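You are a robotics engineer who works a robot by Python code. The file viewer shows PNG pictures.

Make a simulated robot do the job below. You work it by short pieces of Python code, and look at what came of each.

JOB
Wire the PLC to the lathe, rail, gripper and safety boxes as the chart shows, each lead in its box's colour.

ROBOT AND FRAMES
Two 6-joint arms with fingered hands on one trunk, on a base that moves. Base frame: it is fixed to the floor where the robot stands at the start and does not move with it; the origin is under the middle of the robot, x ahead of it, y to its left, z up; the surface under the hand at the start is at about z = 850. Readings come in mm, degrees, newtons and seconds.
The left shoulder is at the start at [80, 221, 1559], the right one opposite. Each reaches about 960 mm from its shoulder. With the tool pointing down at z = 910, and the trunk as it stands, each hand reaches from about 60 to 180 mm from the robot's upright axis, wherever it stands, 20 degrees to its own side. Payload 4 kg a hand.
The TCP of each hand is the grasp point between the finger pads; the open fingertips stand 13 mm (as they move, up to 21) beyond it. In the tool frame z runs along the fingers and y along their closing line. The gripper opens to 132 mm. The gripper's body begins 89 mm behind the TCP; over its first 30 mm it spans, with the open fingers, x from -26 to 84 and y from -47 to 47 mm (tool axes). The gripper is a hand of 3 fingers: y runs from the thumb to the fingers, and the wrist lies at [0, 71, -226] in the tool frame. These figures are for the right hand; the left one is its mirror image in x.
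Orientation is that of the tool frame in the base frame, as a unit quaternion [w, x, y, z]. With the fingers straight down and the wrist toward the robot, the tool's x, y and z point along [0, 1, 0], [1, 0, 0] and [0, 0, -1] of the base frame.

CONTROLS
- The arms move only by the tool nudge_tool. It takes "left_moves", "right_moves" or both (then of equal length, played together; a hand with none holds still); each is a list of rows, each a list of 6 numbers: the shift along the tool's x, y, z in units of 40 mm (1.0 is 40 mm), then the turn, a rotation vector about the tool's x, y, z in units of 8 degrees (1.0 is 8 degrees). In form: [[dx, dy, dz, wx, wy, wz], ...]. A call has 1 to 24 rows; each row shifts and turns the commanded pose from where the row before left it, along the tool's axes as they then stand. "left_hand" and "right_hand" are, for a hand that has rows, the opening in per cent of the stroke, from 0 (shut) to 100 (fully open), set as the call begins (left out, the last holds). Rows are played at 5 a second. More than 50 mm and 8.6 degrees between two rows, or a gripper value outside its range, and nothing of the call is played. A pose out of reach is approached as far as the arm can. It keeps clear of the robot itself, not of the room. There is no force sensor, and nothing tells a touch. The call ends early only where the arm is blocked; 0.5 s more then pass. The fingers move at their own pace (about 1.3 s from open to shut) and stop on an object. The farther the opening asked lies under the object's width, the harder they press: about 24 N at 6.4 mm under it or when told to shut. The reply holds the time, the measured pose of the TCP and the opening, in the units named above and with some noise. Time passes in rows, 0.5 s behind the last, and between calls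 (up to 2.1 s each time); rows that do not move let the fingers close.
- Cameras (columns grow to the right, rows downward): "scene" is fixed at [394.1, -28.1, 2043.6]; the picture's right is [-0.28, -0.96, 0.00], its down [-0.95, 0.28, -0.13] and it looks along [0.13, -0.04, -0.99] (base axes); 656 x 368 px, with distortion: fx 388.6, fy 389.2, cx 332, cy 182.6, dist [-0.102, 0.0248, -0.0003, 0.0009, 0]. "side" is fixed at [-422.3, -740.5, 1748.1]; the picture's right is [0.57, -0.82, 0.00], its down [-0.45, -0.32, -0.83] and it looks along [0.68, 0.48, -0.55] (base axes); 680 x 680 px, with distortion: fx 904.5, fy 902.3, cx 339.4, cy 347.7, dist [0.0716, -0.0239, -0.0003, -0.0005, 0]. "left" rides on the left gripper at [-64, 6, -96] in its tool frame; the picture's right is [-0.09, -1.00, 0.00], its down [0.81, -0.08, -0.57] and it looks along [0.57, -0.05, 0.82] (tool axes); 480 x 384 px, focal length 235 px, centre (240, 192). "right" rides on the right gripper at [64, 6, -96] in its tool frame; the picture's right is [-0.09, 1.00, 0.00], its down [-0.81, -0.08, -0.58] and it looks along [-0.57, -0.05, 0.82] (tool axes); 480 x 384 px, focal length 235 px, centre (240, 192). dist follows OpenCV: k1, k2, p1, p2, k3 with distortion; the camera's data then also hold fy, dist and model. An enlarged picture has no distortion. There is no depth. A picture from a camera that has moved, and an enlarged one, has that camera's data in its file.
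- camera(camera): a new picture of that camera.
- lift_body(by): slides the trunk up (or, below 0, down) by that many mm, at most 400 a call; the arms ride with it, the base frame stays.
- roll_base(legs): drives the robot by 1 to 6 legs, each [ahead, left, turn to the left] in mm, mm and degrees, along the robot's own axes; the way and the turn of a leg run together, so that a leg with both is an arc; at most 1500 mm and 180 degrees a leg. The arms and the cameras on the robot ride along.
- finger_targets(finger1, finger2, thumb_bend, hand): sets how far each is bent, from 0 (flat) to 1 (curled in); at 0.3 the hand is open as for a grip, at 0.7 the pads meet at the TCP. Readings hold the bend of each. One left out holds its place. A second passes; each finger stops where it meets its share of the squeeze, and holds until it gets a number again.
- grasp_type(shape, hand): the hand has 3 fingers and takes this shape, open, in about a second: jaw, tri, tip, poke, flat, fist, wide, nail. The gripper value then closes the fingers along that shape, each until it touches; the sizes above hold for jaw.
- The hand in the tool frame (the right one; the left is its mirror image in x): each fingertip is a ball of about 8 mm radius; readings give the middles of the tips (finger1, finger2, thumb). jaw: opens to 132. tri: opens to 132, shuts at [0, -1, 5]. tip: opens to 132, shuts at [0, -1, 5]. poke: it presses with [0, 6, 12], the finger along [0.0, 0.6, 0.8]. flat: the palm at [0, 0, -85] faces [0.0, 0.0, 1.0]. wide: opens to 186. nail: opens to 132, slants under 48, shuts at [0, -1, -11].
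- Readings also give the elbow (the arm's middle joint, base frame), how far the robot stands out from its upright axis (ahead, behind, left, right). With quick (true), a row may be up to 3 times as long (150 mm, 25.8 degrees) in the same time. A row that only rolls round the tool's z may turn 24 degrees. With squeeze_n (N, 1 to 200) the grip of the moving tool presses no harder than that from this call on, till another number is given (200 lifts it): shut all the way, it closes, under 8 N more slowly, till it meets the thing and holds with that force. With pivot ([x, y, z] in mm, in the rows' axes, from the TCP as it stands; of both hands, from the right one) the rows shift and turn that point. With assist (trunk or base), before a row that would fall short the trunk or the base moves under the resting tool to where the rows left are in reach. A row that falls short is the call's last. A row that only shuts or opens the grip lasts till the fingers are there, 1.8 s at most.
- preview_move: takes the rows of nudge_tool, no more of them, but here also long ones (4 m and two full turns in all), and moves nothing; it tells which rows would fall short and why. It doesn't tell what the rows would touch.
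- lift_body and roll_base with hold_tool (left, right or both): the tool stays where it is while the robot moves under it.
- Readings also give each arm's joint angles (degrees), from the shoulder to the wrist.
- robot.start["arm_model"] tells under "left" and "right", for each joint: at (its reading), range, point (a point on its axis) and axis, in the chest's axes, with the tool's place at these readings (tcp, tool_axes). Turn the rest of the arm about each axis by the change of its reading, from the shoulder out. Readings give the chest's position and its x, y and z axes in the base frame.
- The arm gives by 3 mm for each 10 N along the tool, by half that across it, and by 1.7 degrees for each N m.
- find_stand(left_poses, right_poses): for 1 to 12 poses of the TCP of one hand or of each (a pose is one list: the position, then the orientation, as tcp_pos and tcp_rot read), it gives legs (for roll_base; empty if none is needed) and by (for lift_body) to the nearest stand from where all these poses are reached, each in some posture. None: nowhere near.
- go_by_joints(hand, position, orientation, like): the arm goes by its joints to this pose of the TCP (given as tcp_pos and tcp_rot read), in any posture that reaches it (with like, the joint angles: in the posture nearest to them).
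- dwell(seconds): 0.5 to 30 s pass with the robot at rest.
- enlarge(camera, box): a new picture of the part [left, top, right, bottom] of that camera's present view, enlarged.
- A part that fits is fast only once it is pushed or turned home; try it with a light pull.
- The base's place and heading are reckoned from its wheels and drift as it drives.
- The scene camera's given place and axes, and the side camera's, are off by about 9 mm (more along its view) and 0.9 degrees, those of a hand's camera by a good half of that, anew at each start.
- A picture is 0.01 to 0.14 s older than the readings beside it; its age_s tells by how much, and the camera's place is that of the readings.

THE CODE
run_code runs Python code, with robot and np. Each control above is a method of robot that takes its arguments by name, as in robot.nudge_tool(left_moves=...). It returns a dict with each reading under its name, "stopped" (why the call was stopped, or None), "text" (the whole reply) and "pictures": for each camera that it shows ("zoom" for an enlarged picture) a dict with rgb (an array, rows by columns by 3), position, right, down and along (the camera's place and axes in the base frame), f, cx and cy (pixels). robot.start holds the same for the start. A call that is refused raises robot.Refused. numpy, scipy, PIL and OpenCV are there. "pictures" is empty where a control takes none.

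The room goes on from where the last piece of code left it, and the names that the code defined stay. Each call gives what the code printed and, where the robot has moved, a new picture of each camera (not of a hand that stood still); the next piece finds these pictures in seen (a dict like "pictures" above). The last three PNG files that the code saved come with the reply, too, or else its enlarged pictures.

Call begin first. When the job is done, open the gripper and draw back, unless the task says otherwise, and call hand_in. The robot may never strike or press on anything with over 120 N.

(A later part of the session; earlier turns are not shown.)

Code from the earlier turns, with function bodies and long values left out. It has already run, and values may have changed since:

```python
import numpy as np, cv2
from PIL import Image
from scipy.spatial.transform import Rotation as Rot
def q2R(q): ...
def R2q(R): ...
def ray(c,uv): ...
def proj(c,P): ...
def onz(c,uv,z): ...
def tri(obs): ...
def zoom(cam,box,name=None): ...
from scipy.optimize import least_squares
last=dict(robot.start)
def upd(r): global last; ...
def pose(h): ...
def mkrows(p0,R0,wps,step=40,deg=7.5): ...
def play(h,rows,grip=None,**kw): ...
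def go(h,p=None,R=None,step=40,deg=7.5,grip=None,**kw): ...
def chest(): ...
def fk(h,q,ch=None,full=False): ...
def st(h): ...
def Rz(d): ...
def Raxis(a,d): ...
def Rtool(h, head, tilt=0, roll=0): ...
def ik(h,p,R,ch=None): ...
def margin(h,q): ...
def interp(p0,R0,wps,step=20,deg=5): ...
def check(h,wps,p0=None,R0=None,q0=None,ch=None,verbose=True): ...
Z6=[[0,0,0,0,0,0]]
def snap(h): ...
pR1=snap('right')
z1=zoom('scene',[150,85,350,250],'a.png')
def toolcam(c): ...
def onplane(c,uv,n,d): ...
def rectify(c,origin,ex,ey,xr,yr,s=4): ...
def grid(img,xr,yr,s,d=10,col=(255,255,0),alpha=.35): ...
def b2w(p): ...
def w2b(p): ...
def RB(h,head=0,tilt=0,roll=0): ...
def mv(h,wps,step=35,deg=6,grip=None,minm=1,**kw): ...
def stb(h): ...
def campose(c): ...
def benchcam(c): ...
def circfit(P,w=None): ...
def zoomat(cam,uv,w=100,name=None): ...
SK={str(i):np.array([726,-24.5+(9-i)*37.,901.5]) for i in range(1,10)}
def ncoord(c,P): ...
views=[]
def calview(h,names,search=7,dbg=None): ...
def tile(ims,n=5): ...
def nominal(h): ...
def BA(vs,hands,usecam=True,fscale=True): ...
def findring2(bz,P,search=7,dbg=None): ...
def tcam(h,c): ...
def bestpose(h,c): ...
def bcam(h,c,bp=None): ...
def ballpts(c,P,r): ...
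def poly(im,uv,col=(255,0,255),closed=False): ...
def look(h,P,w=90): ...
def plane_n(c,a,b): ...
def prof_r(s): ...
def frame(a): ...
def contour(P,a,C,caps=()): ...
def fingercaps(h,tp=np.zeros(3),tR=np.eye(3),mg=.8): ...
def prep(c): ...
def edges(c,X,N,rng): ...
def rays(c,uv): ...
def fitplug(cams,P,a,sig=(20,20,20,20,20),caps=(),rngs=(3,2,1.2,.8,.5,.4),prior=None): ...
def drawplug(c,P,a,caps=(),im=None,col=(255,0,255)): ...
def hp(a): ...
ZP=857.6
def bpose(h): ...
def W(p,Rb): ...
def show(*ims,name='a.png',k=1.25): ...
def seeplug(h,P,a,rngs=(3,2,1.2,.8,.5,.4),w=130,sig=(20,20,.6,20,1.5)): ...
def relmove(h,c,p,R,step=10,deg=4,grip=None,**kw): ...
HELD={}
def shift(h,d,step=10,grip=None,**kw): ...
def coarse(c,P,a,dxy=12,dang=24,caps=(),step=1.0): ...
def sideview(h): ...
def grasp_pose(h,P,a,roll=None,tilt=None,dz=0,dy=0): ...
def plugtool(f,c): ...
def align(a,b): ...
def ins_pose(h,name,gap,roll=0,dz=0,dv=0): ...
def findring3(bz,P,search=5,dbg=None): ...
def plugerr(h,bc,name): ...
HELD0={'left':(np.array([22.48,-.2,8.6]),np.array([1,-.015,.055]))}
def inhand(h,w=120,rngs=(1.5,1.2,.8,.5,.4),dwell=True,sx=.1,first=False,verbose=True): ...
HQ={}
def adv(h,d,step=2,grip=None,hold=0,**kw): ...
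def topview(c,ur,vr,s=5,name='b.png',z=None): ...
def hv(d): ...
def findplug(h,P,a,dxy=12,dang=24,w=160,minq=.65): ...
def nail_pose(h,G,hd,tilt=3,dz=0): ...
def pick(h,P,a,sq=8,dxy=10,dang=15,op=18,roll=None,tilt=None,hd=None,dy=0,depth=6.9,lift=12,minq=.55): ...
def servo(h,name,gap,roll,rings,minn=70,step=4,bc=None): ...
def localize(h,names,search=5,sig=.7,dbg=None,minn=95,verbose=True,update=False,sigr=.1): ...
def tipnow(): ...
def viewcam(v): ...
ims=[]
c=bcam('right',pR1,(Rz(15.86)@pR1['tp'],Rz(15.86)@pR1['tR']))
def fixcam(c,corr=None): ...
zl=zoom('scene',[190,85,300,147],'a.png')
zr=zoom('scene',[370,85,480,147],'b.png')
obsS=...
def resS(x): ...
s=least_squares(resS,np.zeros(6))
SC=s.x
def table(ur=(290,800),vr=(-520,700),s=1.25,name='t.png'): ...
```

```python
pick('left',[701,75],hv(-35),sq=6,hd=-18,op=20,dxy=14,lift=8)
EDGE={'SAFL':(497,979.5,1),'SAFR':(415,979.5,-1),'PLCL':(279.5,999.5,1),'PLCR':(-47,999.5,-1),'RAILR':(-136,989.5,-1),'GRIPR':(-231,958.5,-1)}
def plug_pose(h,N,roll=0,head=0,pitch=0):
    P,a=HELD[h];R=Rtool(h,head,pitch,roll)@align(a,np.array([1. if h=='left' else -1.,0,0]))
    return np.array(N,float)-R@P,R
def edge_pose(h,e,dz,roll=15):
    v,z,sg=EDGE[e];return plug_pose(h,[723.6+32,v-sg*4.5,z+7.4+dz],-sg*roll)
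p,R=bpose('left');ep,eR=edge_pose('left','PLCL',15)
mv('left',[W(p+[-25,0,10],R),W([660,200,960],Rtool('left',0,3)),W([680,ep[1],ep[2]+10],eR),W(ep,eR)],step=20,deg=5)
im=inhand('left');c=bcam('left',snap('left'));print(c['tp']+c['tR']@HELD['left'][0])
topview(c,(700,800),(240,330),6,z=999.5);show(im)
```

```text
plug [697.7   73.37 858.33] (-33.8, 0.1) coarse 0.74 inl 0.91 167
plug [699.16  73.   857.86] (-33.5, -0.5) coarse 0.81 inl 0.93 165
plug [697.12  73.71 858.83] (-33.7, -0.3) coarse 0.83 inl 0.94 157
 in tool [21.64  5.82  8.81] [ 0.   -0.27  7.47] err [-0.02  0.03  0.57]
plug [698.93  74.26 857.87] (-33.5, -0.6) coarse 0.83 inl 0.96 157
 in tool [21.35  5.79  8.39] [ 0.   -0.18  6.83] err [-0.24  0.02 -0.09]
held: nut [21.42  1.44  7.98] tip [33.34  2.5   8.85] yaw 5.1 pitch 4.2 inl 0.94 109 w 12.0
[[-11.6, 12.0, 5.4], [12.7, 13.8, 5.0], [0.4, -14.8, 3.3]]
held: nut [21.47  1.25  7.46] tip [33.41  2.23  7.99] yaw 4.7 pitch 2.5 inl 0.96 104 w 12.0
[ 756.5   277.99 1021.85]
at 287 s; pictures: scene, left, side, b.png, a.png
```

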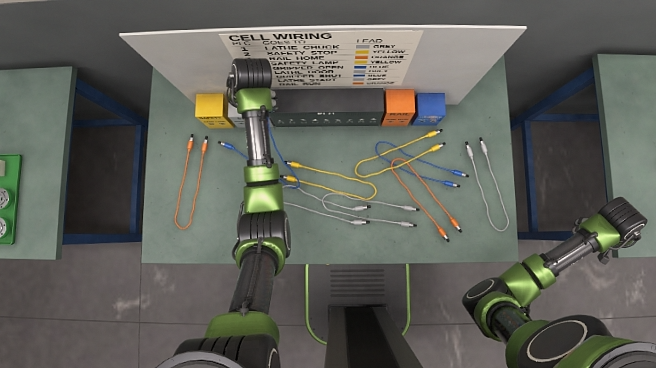

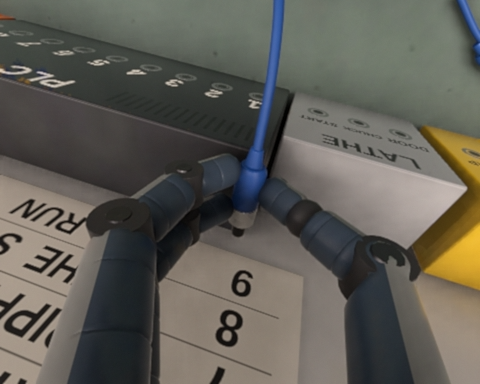

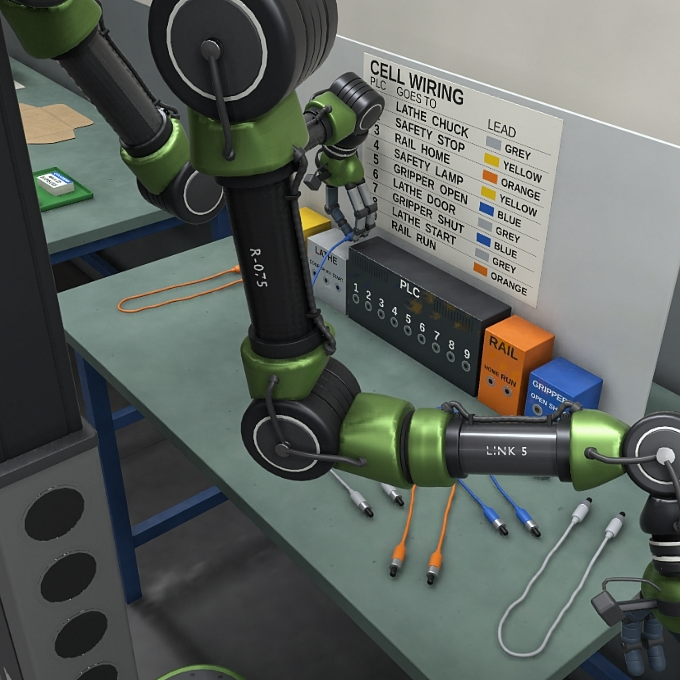

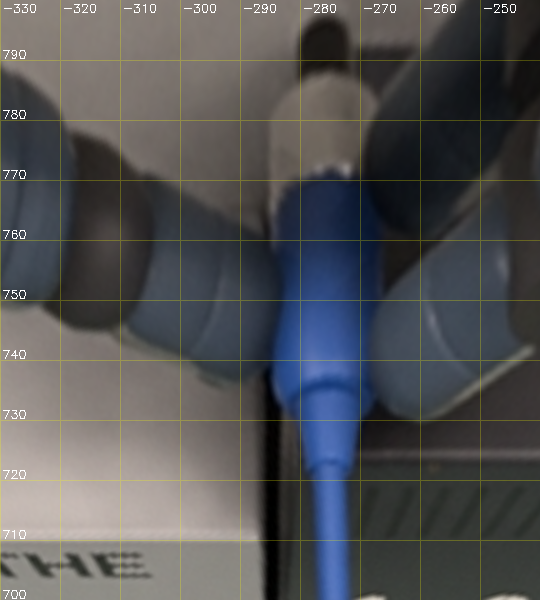

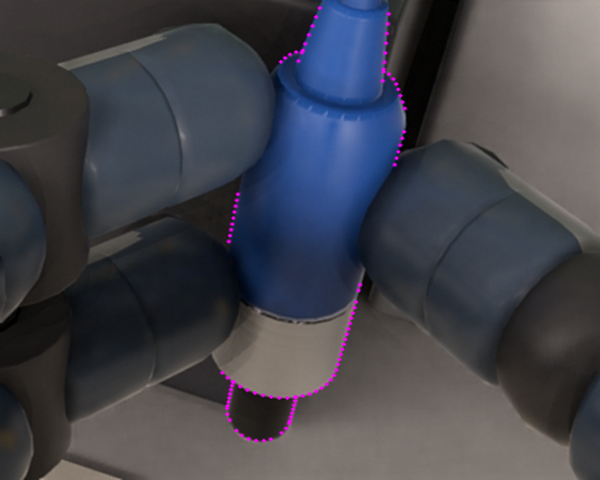

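```python
def gz(h): P,a=HELD[h];return float((P-a*P[0]/a[0])[2])
relmove('left',c,*edge_pose('left','PLCL',2),step=5)
upd(robot.nudge_tool(left_moves=Z6,squeeze_n=4))
ims=[]
for i in range(12):
    upd(robot.nudge_tool(left_moves=[[0,0,1/40,0,0,0]]))
    im=inhand('left',sx=.25,dwell=False);p,R=bpose('left');print('  gz',round(gz('left'),2),'nut',p+R@HELD['left'][0],last['left_fingertips'])
    ims.append(im)
    if gz('left')<4.9 or HQ['left']<.6: break
show(ims[0],ims[-1])
```

```text
held: nut [21.44  1.33  7.38] tip [33.38  2.19  8.16] yaw 4.1 pitch 3.7 inl 0.91 109 w 12.7
  gz 5.99 nut [ 757.47  274.64 1007.91] [[-11.6, 12.0, 5.4], [11.9, 14.1, 5.2], [0.5, -14.6, 2.2]]
held: nut [21.43  1.36  7.1 ] tip [33.37  2.22  7.88] yaw 4.1 pitch 3.7 inl 0.9 109 w 12.9
  gz 5.7 nut [ 757.06  275.72 1006.99] [[-11.6, 12.0, 5.4], [11.9, 14.1, 5.2], [0.5, -14.6, 2.2]]
held: nut [21.43  1.38  6.89] tip [33.38  2.24  7.67] yaw 4.1 pitch 3.7 inl 0.9 109 w 13.0
  gz 5.49 nut [ 757.09  275.66 1007.14] [[-11.6, 12.0, 5.4], [11.9, 14.1, 5.2], [0.5, -14.6, 2.2]]
held: nut [21.44  1.39  6.77] tip [33.38  2.24  7.54] yaw 4.1 pitch 3.7 inl 0.89 109 w 12.9
  gz 5.38 nut [ 757.22  275.62 1006.96] [[-11.6, 12.0, 5.4], [11.9, 14.1, 5.2], [0.5, -14.6, 2.2]]
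held: nut [21.44  1.43  6.57] tip [33.39  2.28  7.33] yaw 4.0 pitch 3.7 inl 0.89 109 w 13.0
  gz 5.19 nut [ 757.12  274.15 1007.97] [[-11.6, 12.0, 5.4], [11.9, 14.1, 5.2], [0.5, -14.6, 2.2]]
held: nut [21.48  1.48  6.22] tip [33.43  2.33  7.02] yaw 4.0 pitch 3.8 inl 0.88 109 w 13.2
  gz 4.78 nut [ 757.06  274.19 1008.15] [[-11.6, 12.0, 5.4], [11.9, 14.1, 5.2], [0.5, -14.6, 2.2]]
at 292 s; pictures: scene, left, side, a.png
```

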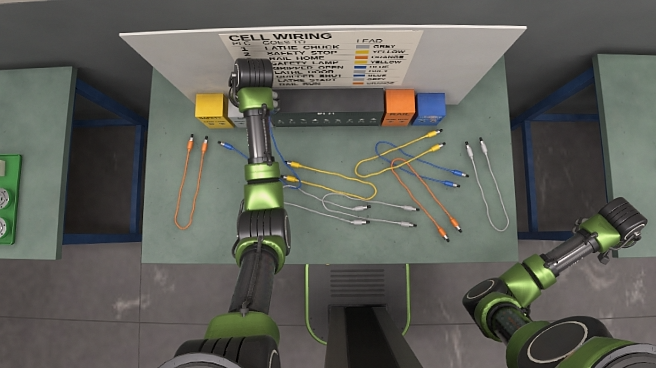

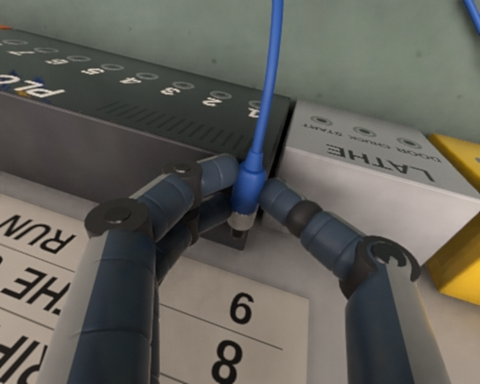

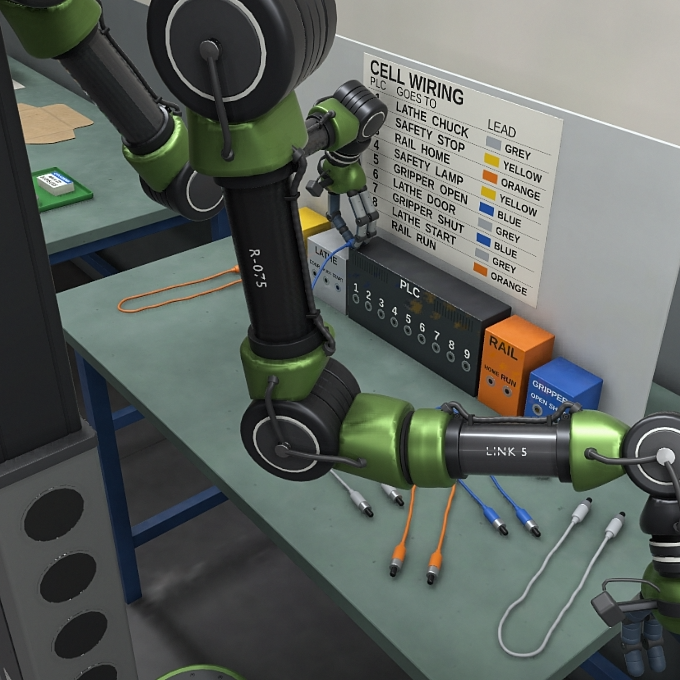

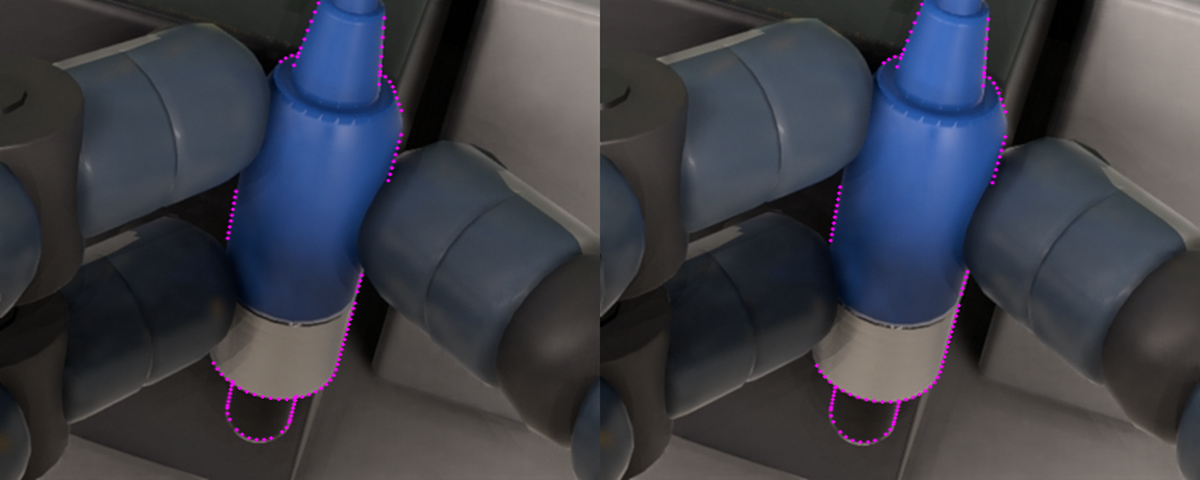

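```python
tot=6
for i in range(3):
    upd(robot.nudge_tool(left_moves=[[0,0,.7/40,0,0,0]]));tot+=.7
    im=inhand('left',sx=.25,dwell=False);print('  gz',round(gz('left'),2),last['left_fingertips'])
    if gz('left')<4.0: break
upd(robot.nudge_tool(left_moves=[[0,0,-(tot+1)/3/40,0,0,0]]*3))
im1=inhand('left',sx=.25);print('  gz',round(gz('left'),2),last['left_fingertips'])
upd(robot.nudge_tool(left_moves=Z6*3,squeeze_n=24))
for i in range(3):
    im2=inhand('left',sx=.25);print('  gz',round(gz('left'),2),last['left_fingertips']);upd(robot.dwell(seconds=2))
    if abs(gz('left')-4)>2.5: break
show(im1,im2)
```

```text
held: nut [21.51  1.45  5.95] tip [33.46  2.29  6.74] yaw 4.0 pitch 3.8 inl 0.91 110 w 13.8
  gz 4.52 [[-11.6, 12.0, 5.4], [11.9, 14.1, 5.2], [0.5, -14.6, 2.2]]
held: nut [21.75  1.33  4.2 ] tip [33.69  2.13  4.97] yaw 3.9 pitch 3.7 inl 0.97 116 w 14.0
  gz 2.79 [[-11.6, 12.0, 5.4], [11.9, 14.1, 5.2], [-0.2, -15.4, 2.1]]
held: nut [21.73  0.65  4.46] tip [33.69  1.37  5.04] yaw 3.4 pitch 2.8 inl 0.86 116 w 13.2
  gz 3.41 [[-11.6, 12.0, 5.4], [11.9, 14.1, 5.2], [0.8, -14.9, 3.7]]
held: nut [21.73  0.93  4.36] tip [33.68  1.61  5.19] yaw 3.2 pitch 3.9 inl 0.88 104 w 12.7
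  gz 2.86 [[-11.9, 11.3, 4.8], [12.3, 12.3, 4.2], [-0.7, -13.6, 2.7]]
held: nut [21.72  0.93  4.36] tip [33.68  1.61  5.18] yaw 3.2 pitch 3.9 inl 0.88 104 w 12.7
  gz 2.86 [[-11.9, 11.3, 4.8], [12.3, 12.3, 4.2], [-0.7, -13.6, 2.7]]
held: nut [21.73  0.93  4.36] tip [33.68  1.61  5.18] yaw 3.2 pitch 3.9 inl 0.88 104 w 12.7
  gz 2.86 [[-11.9, 11.3, 4.8], [12.3, 12.3, 4.2], [-0.7, -13.6, 2.7]]
at 303 s; pictures: scene, side, a.png
```

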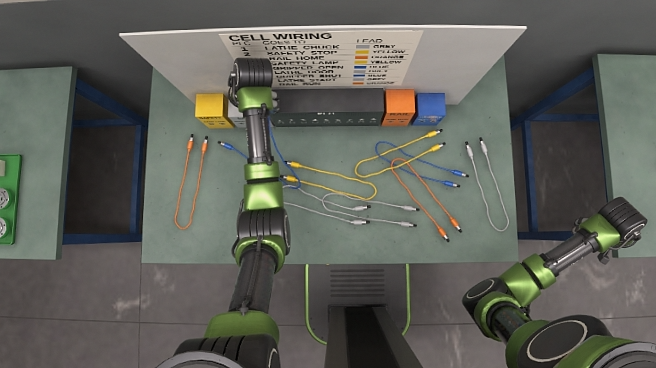

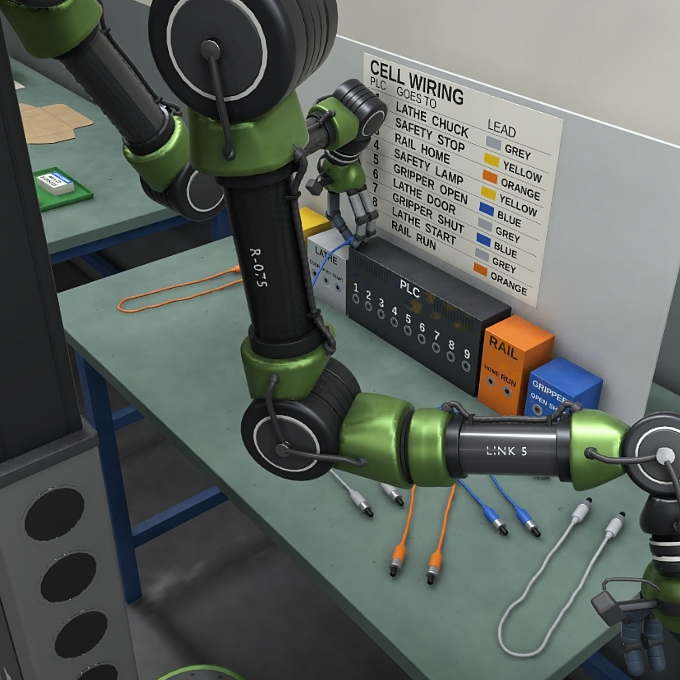

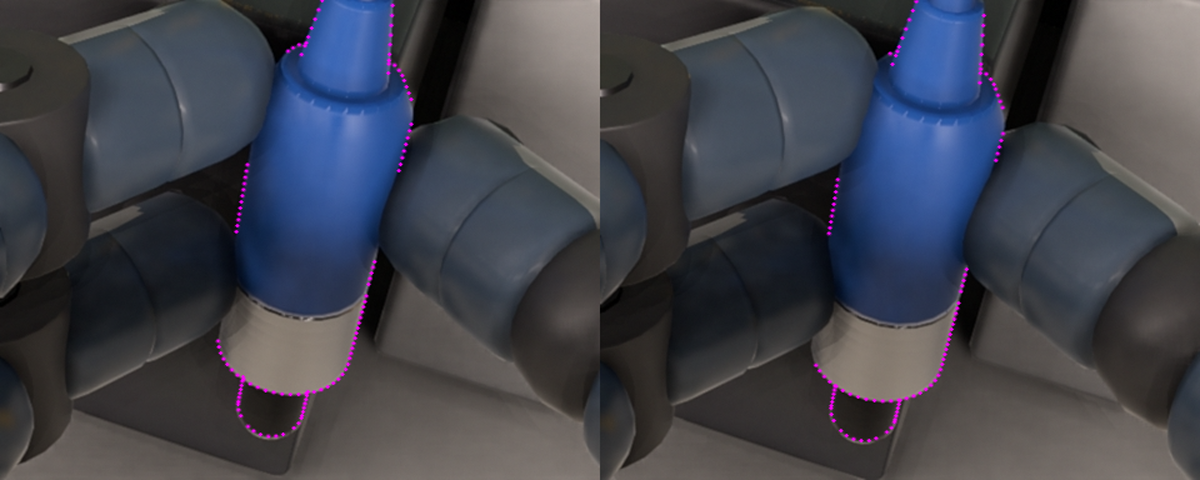

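```python
HELD0['left']=HELD['left']
p,R=bpose('left');ip,iR=ins_pose('left','5',30)
mv('left',[W(p+[0,0,10],R),W(p+[-70,0,10],R),W([640,ip[1]+30,950],iR),W([630,ip[1],ip[2]],iR)],step=20,deg=5)
im=inhand('left',sx=.3,first=True)
ip,iR=ins_pose('left','5',30);mv('left',[W(ip,iR)],step=15)
bc,e,A,im1=servo('left','5',30,0,['4','5','6'])
bc,e,A,im2=servo('left','5',18,0,['1','5','8'],bc=bc)
bc,e,A,im2=servo('left','5',14,0,['1','5','8'],bc=bc,step=2)
show(im,im2,zoomat('left',(240,215),80)['rgb'],k=1)
```

```text
held: nut [22.1   0.6   5.05] tip [34.05  1.19  5.89] yaw 2.8 pitch 4.1 inl 0.98 105 w 12.4
held: nut [22.13  0.57  4.97] tip [34.09  1.15  5.8 ] yaw 2.8 pitch 4.0 inl 0.93 105 w 12.4
rings {'4': (9.49, 158), '5': (9.48, 158)} d [-0.29 -1.95 -1.26  0.    0.02 -0.05] chi 0.99
nut-socket [-29.18  -0.2    1.11] tip-socket [-17.18  -0.15   1.12] axis (0.2, 0.0)
held: nut [22.11  0.51  5.  ] tip [34.07  1.09  5.88] yaw 2.7 pitch 4.2 inl 0.94 103 w 12.4
rings {'1': (9.52, 157), '5': (9.46, 127), '8': (9.43, 158)} d [-0.73 -0.58  0.12  0.02 -0.   -0.1 ] chi 0.67
nut-socket [-18.26  -0.1   -0.39] tip-socket [-6.26 -0.07 -0.44] axis (0.1, -0.2)
held: nut [22.15  0.49  4.82] tip [34.12  1.08  5.47] yaw 2.8 pitch 3.1 inl 0.91 102 w 12.4
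rings {'1': (9.56, 155), '5': (9.5, 125), '8': (9.47, 158)} d [-0.19 -1.41  0.14 -0.02 -0.   -0.09] chi 0.75
nut-socket [-14.19  -0.26  -0.9 ] tip-socket [-2.19 -0.32 -0.74] axis (-0.3, 0.8)
at 312 s; pictures: scene, left, side, a.png
```

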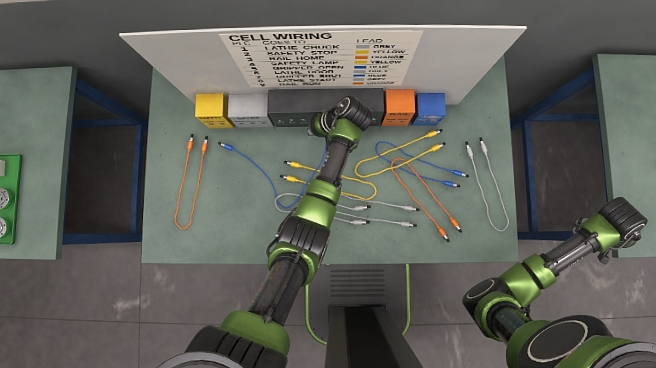

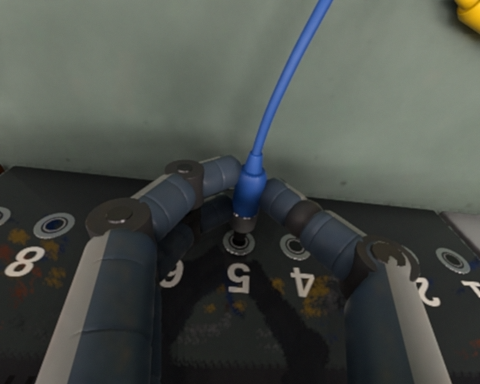

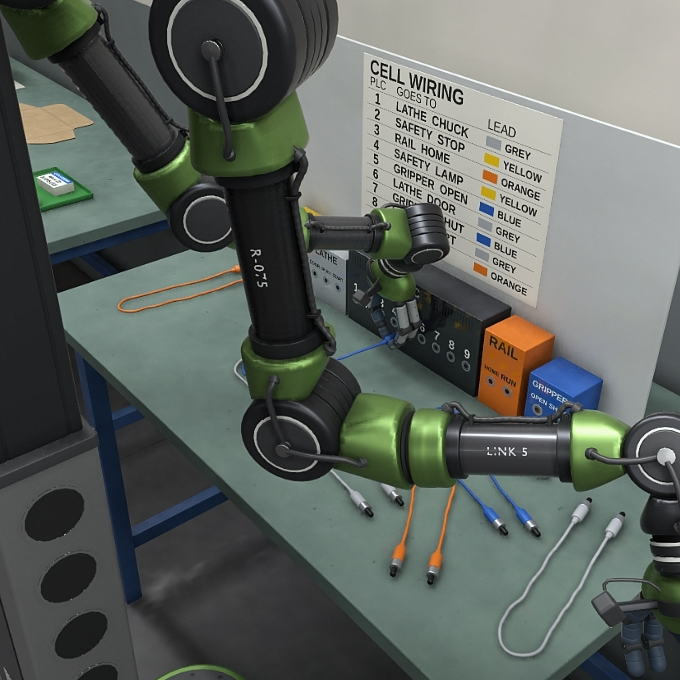

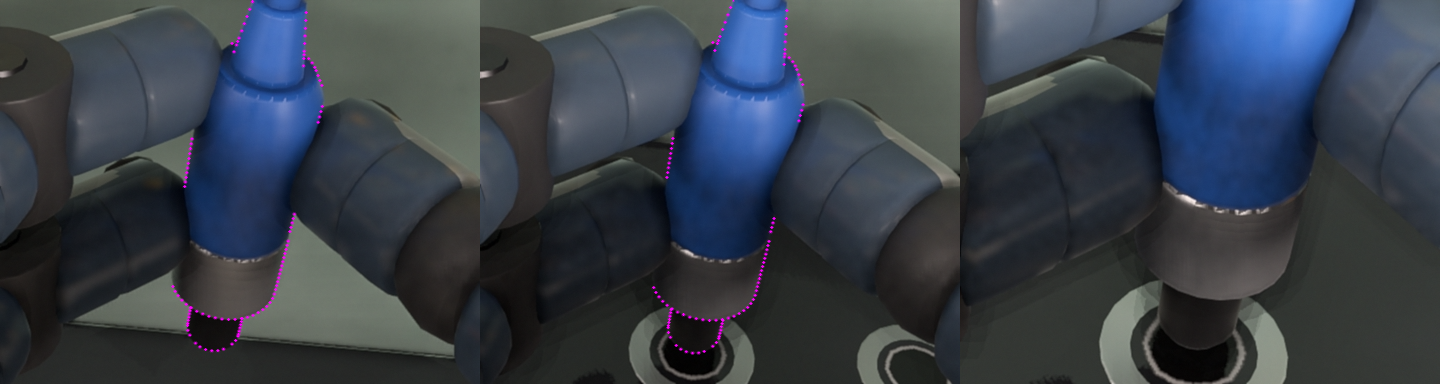

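```python
HELD['left']=(np.array([22.11,.52,5.02]),HELD0['left'][1])
def tiperr(h,name,rings,minn=70):
    bc,d=localize(h,rings,minn=minn,verbose=False)
    if d is None: raise Exception('no rings')
    P,a=HELD[h];T=bc['tp']+bc['tR']@(P+12*a)-SK[name];return T,bc
def centre(h,name,rings,u=-.9,tol=.25,n=7):
    for i in range(n):
        T,bc=tiperr(h,name,rings);print('  tip',T,bc['nr'])
        if np.hypot(T[1],T[2])<tol and abs(T[0]-u)<.6: return T
        adv(h,[(u-T[0])*(.9 if abs(u-T[0])>.3 else 0),-T[1]*.9,-T[2]*.9],step=2)
    T,bc=tiperr(h,name,rings);print('  tip',T);return T
T=centre('left','5',['1','5','8']);ims=[zoomat('left',(240,215),80)['rgb']]
for i in range(3):
    adv('left',[1.2,-T[1]*.5,-T[2]*.5]);T,bc=tiperr('left','5',['1','5','8']);print('step',T);ims.append(zoomat('left',(240,215),80)['rgb'])
keep=HELD['left'];inhand('left',dwell=False,sx=.5);HELD['left']=keep
show(*ims,k=1)
```

```text
tip [-2.22 -0.35 -1.14] 3
  tip [-1.25 -0.38 -0.17] 3
  tip [-0.67 -0.31  0.31] 3
  tip [-0.19  0.59 -0.18] 3
  tip [-0.31  0.48 -0.33] 3
  tip [-0.88  0.02  0.18] 3
step [-0.79 -0.47  0.36]
step [ 0.32 -0.88 -0.27]
step [ 1.43 -0.23 -0.46]
held: nut [22.24  0.42  4.34] tip [34.22  0.99  4.82] yaw 2.7 pitch 2.3 inl 0.78 105 w 12.5
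at 316 s; pictures: scene, left, side, a.png
```

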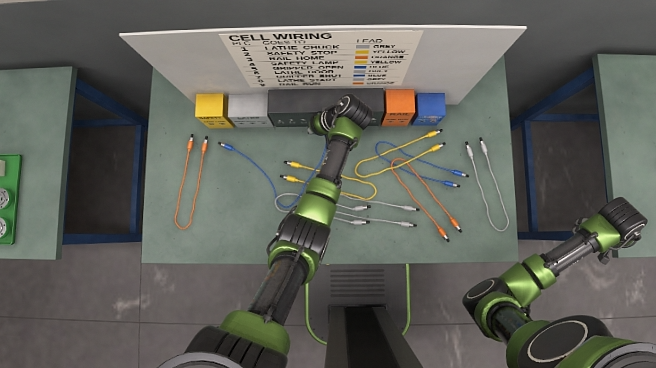

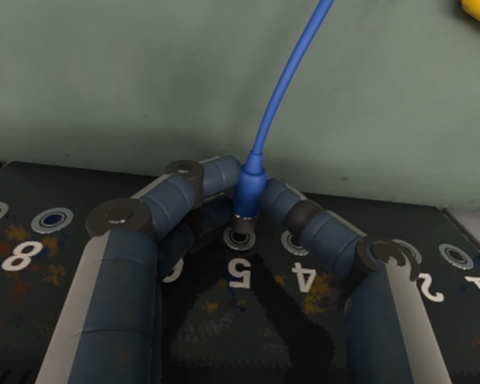

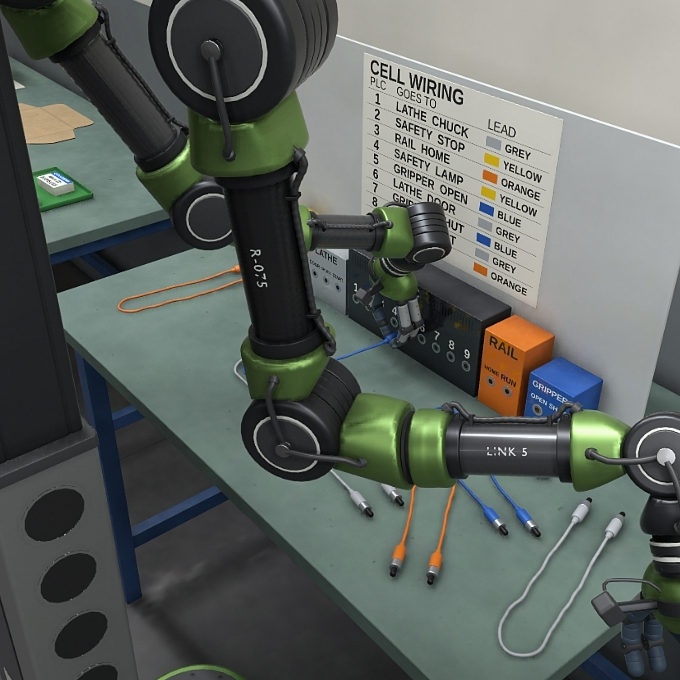

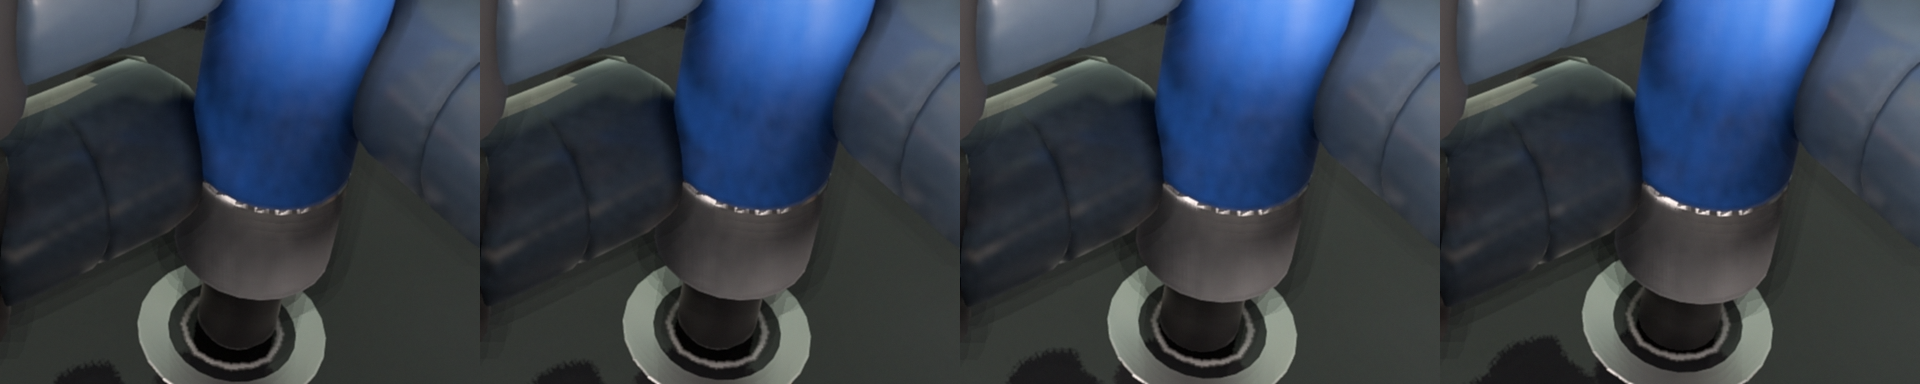

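```python
ims=[]
for i in range(5):
    adv('left',[2,-T[1]*.5,(.3-T[2])*.6]);T,bc=tiperr('left','5',['1','5','8']);keep=HELD['left'];im=inhand('left',dwell=False,sx=.5,verbose=False);Pn,an=HELD['left'];HELD['left']=keep
    print('step',T,bc['nr'],'slip',Pn-keep[0],'pitch',round(np.degrees(np.arcsin(an[2])),1),'q',round(HQ['left'],2),last['left_grip_width']);ims.append(zoomat('left',(240,205),90)['rgb'])
    if np.linalg.norm(Pn-keep[0])>2 or last['left_grip_width']<8: break
Image.fromarray(tile(ims,3)).save('a.png')
```

```text
step [ 2.73 -0.2   0.12] 3 slip [-0.05 -0.09 -0.29] pitch 3.4 q 0.78 12.5
step [ 4.75 -0.31  0.12] 3 slip [ 0.04 -0.13 -0.3 ] pitch 3.0 q 0.78 12.5
step [ 5.8  -0.22  0.5 ] 3 slip [-0.02 -0.1  -0.02] pitch 3.2 q 0.77 12.5
step [6.21 0.01 0.7 ] 3 slip [-0.04  0.08  0.09] pitch 3.1 q 0.73 12.4
step [ 7.22  0.16 -0.3 ] 3 slip [ 0.17  0.19 -0.5 ] pitch 0.3 q 0.77 12.5
at 320 s; pictures: scene, left, side, a.png
```

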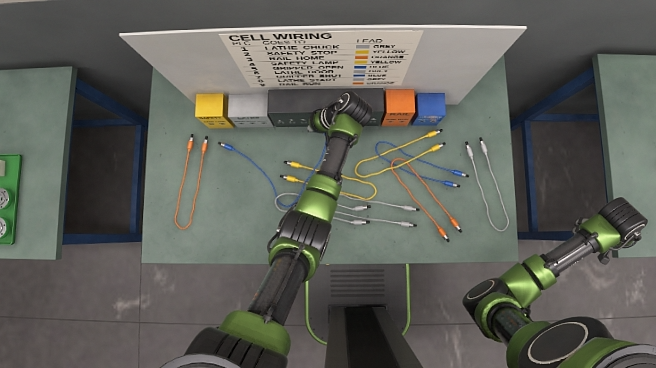

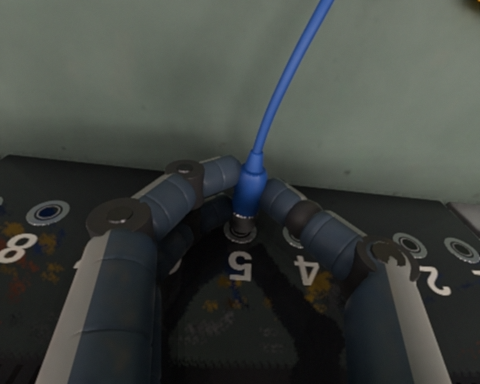

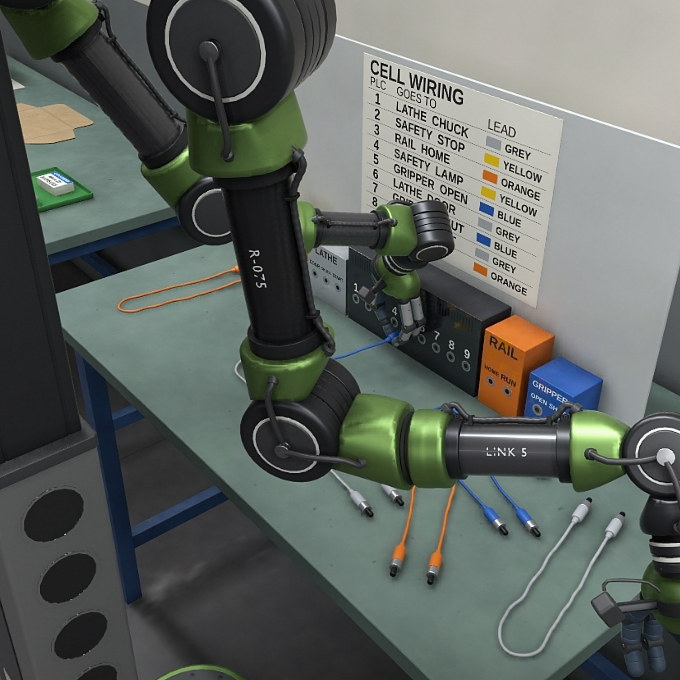

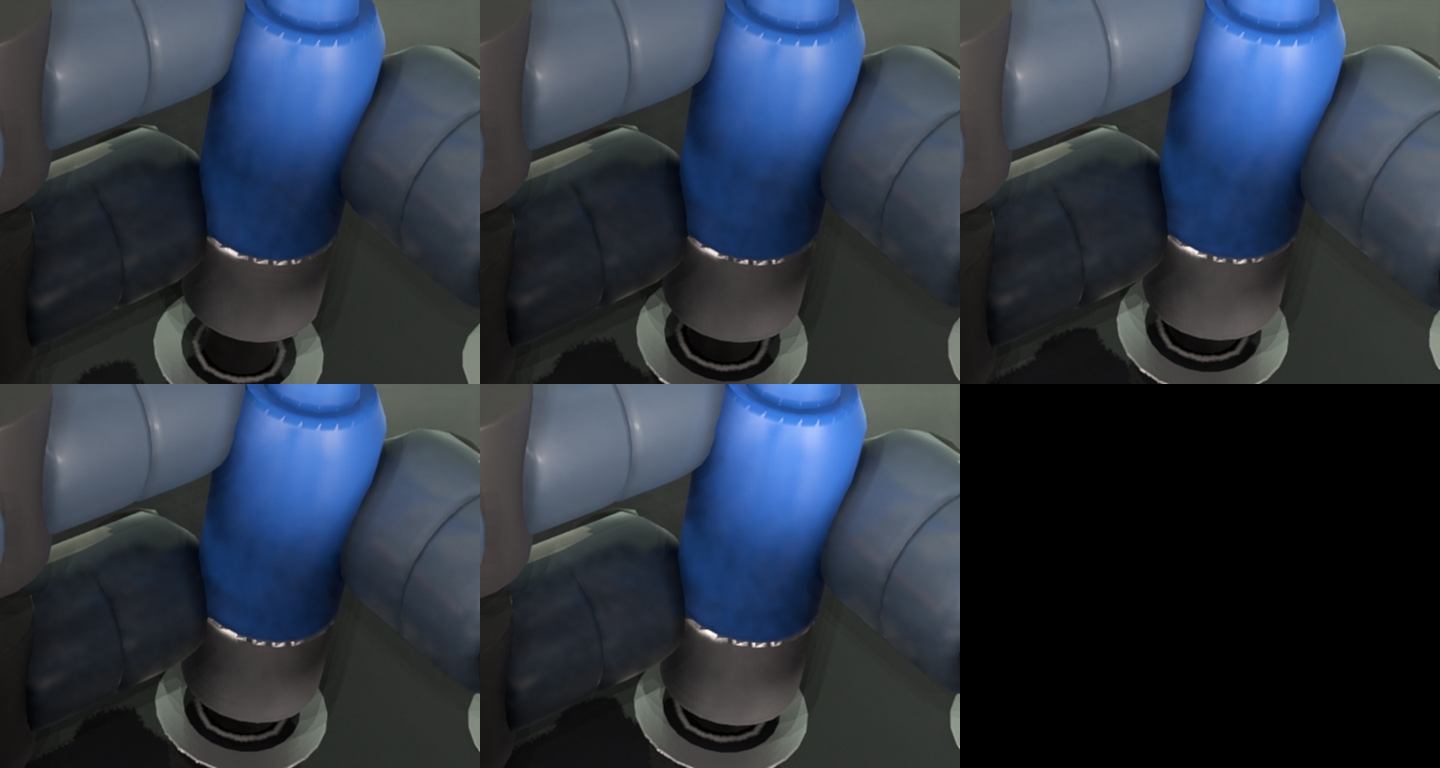

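```python
ims=[];cmd=11.43
for i in range(6):
    adv('left',[1.5,-T[1]*.5,(.3-T[2])*.5]);cmd+=1.5;T,bc=tiperr('left','5',['1','2','8']);keep=HELD['left'];im=inhand('left',dwell=False,sx=1,verbose=False);Pn,an=HELD['left'];HELD['left']=keep
    print('cmd',round(cmd,1),'tip',T,bc['nr'],'slip',Pn-keep[0],'pitch',round(np.degrees(np.arcsin(an[2])),1),'hand axis',hp(bc['tR']@keep[1]),'q',round(HQ['left'],2),last['left_grip_width']);ims.append(zoomat('left',(240,205),90)['rgb'])
    if np.linalg.norm(Pn-keep[0])>2 or last['left_grip_width']<8 or cmd-T[0]>7.5 or T[0]>11.3: break
Image.fromarray(tile(ims,3)).save('a.png')
```

```text
cmd 12.9 tip [10.87  0.07  0.11] 3 slip [ 0.01  0.15 -0.07] pitch 2.3 hand axis (-0.4, -0.6) q 0.73 12.5
cmd 14.4 tip [10.89  0.07  0.15] 3 slip [-0.02  0.15 -0.07] pitch 2.4 hand axis (-0.4, -0.5) q 0.72 12.4
cmd 15.9 tip [11.84 -0.02  0.56] 3 slip [-0.53  0.11 -3.8 ] pitch -2.5 hand axis (-0.4, -0.6) q 0.57 12.4
at 322 s; pictures: scene, left, side, a.png
```

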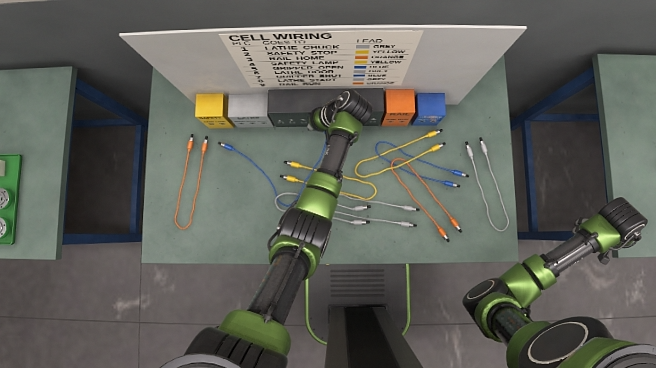

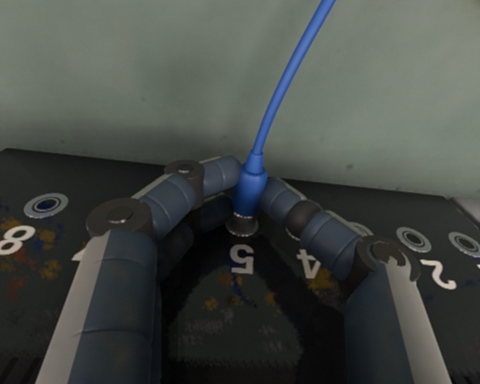

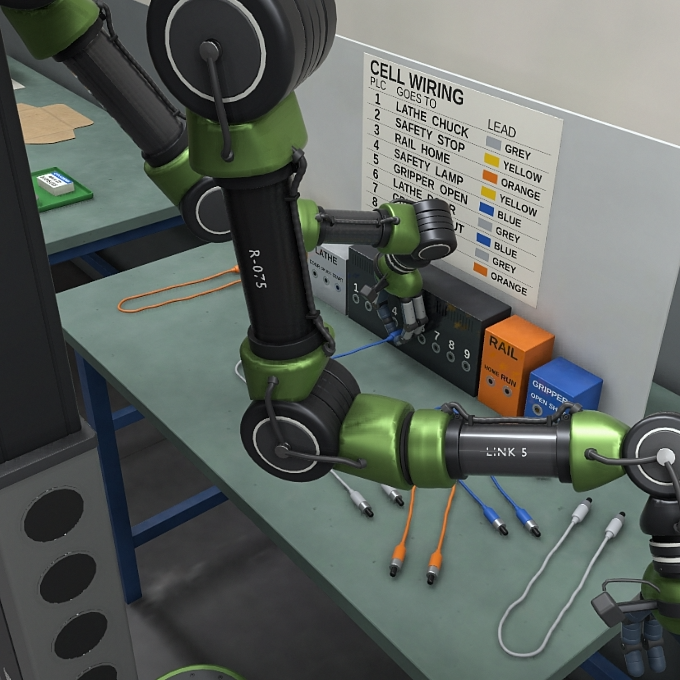

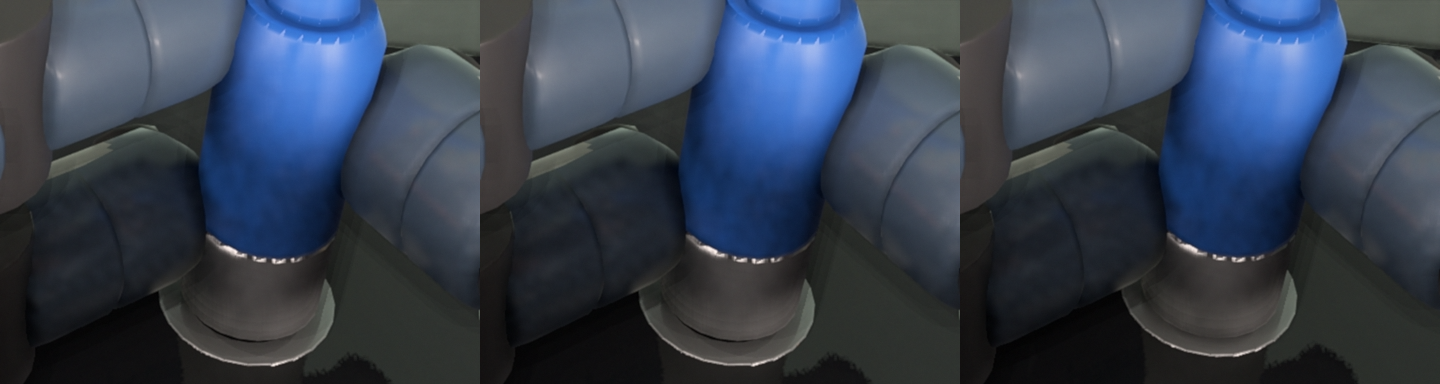

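```python
ims=[]
for d in(1.5,-3,-2,-1,-1):
    adv('left',[d,0,0],step=1.5);cmd+=d;T,bc=tiperr('left','5',['1','2','8'])
    print('cmd',round(cmd,1),'tip',T,bc['nr'],last['left_grip_width']);ims.append(zoomat('left',(240,205),90)['rgb'])
    if d<0 and T[0]<11: break
Image.fromarray(tile(ims,3)).save('a.png')
```

```text
cmd 17.4 tip [12.08 -0.05  0.12] 3 12.5
cmd 14.4 tip [11.89 -0.02  0.32] 3 12.5
cmd 12.4 tip [11.75  0.03  0.43] 3 12.4
cmd 11.4 tip [11.57  0.1   0.55] 3 12.4
cmd 10.4 tip [11.45  0.06  0.64] 3 12.4
at 325 s; pictures: scene, side, a.png
```

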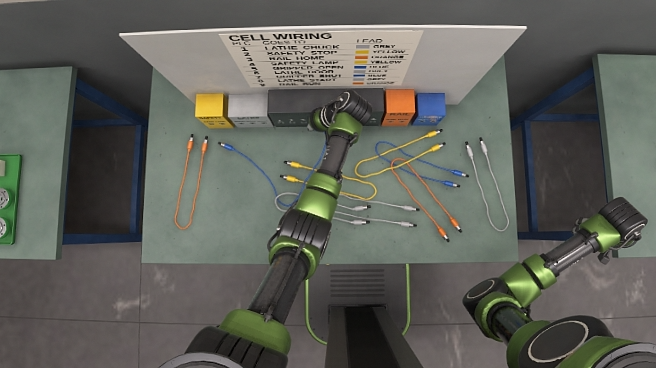

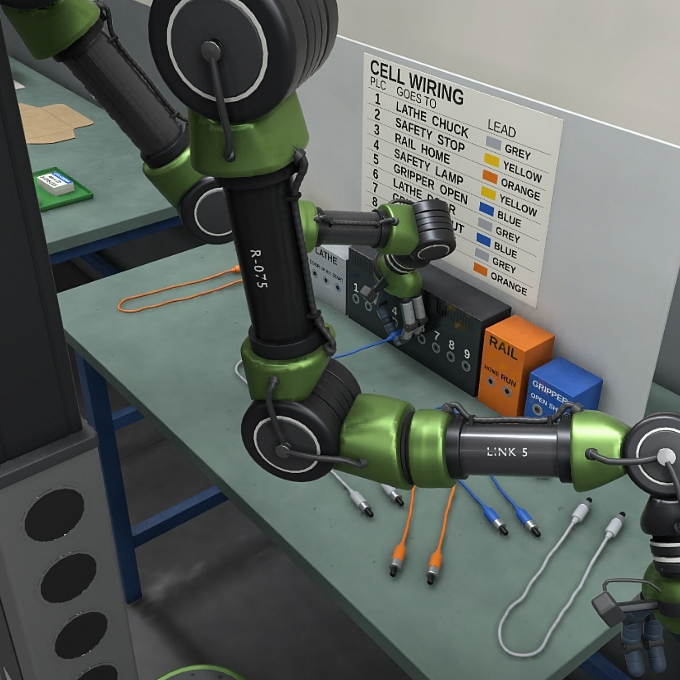

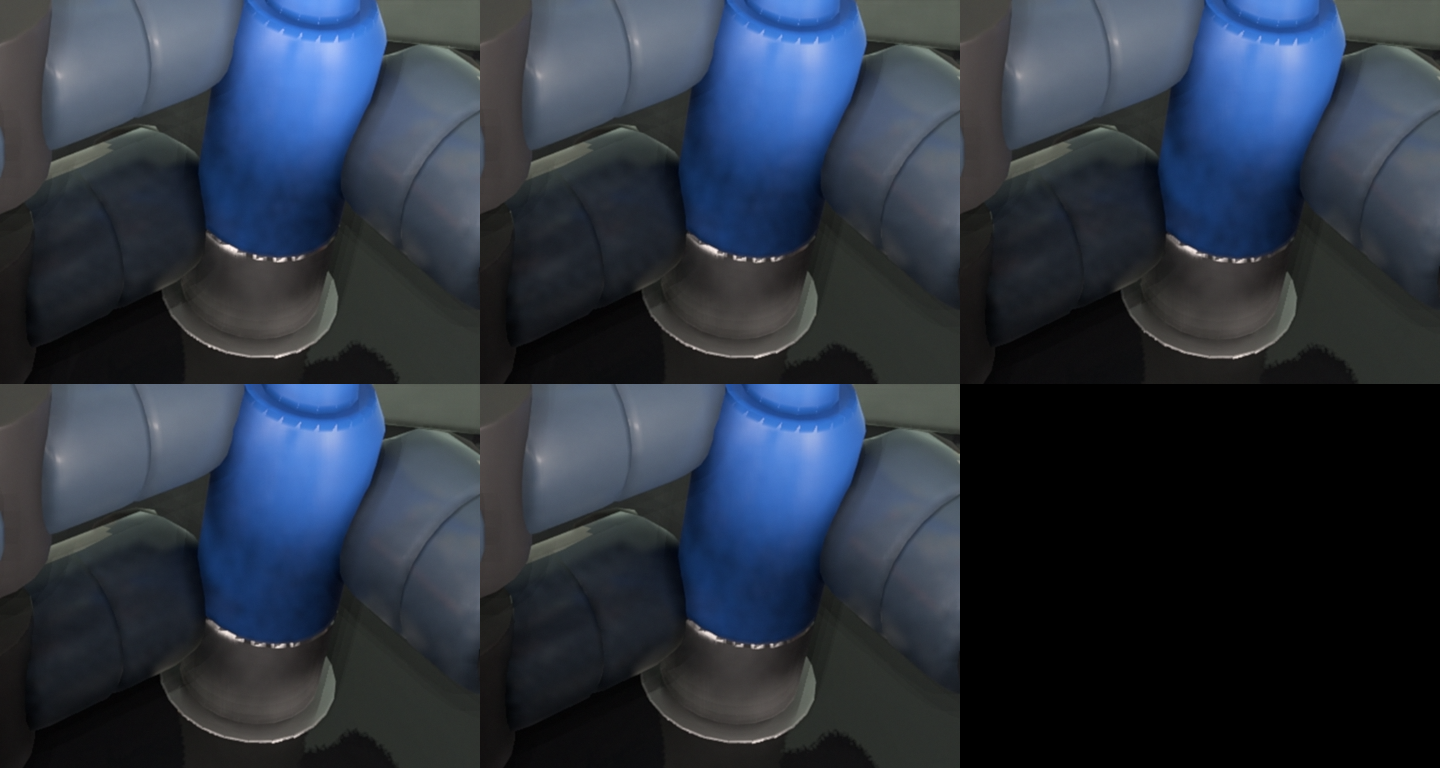

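```python
for d in(-1,5.5,-3):
    adv('left',[d,0,0],step=1.5);cmd+=d;T,bc=tiperr('left','5',['1','2','8'])
    print('cmd',round(cmd,1),'tip',T,bc['nr'],last['left_grip_width'])
upd(robot.nudge_tool(left_moves=Z6*2,left_hand=16))
T,bc=tiperr('left','5',['1','2','8']);print('free',T,last['left_fingertips'])
adv('left',[-4,0,0],step=4);adv('left',[-6,0,28],step=8,);upd(robot.nudge_tool(left_moves=Z6*2,left_hand=45))
def checkin(h,name,rings,w=110):
    upd(robot.dwell(seconds=.5));bc,d=localize(h,rings,verbose=False)
    z=bcam(h,zoomat(h,proj(bc,SK[name]-[17,0,0]),w),(bc['tp'],bc['tR']));caps=fingercaps(h,z['tp'],z['tR'])
    f=fitplug([z],SK[name],np.array([1.,0,0]),sig=(3,.5,.5,3,3),caps=caps,rngs=(1.5,1.2,.8,.5,.4))
    print(name,'nut-socket',f['P']-SK[name],'axis',hp(f['a']),'inl',round(f['inl'],2),f['n']);return drawplug(z,f['P'],f['a'],caps),z['rgb']
show(*checkin('left','5',['4','6','1','8']))
```

```text
cmd 9.4 tip [11.12 -0.13  0.98] 3 12.4
cmd 14.9 tip [11.56 -0.19  0.67] 2 12.4
cmd 11.9 tip [11.44 -0.23  0.69] 2 12.4
free [12.58 -0.08  1.29] [[-12.2, 18.4, 5.5], [11.9, 18.0, 5.1], [0.1, -19.3, 4.4]]
5 nut-socket [-0.3  -0.07  1.27] axis (-0.5, 1.7) inl 0.76 161
at 334 s; pictures: scene, left, side, a.png
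```

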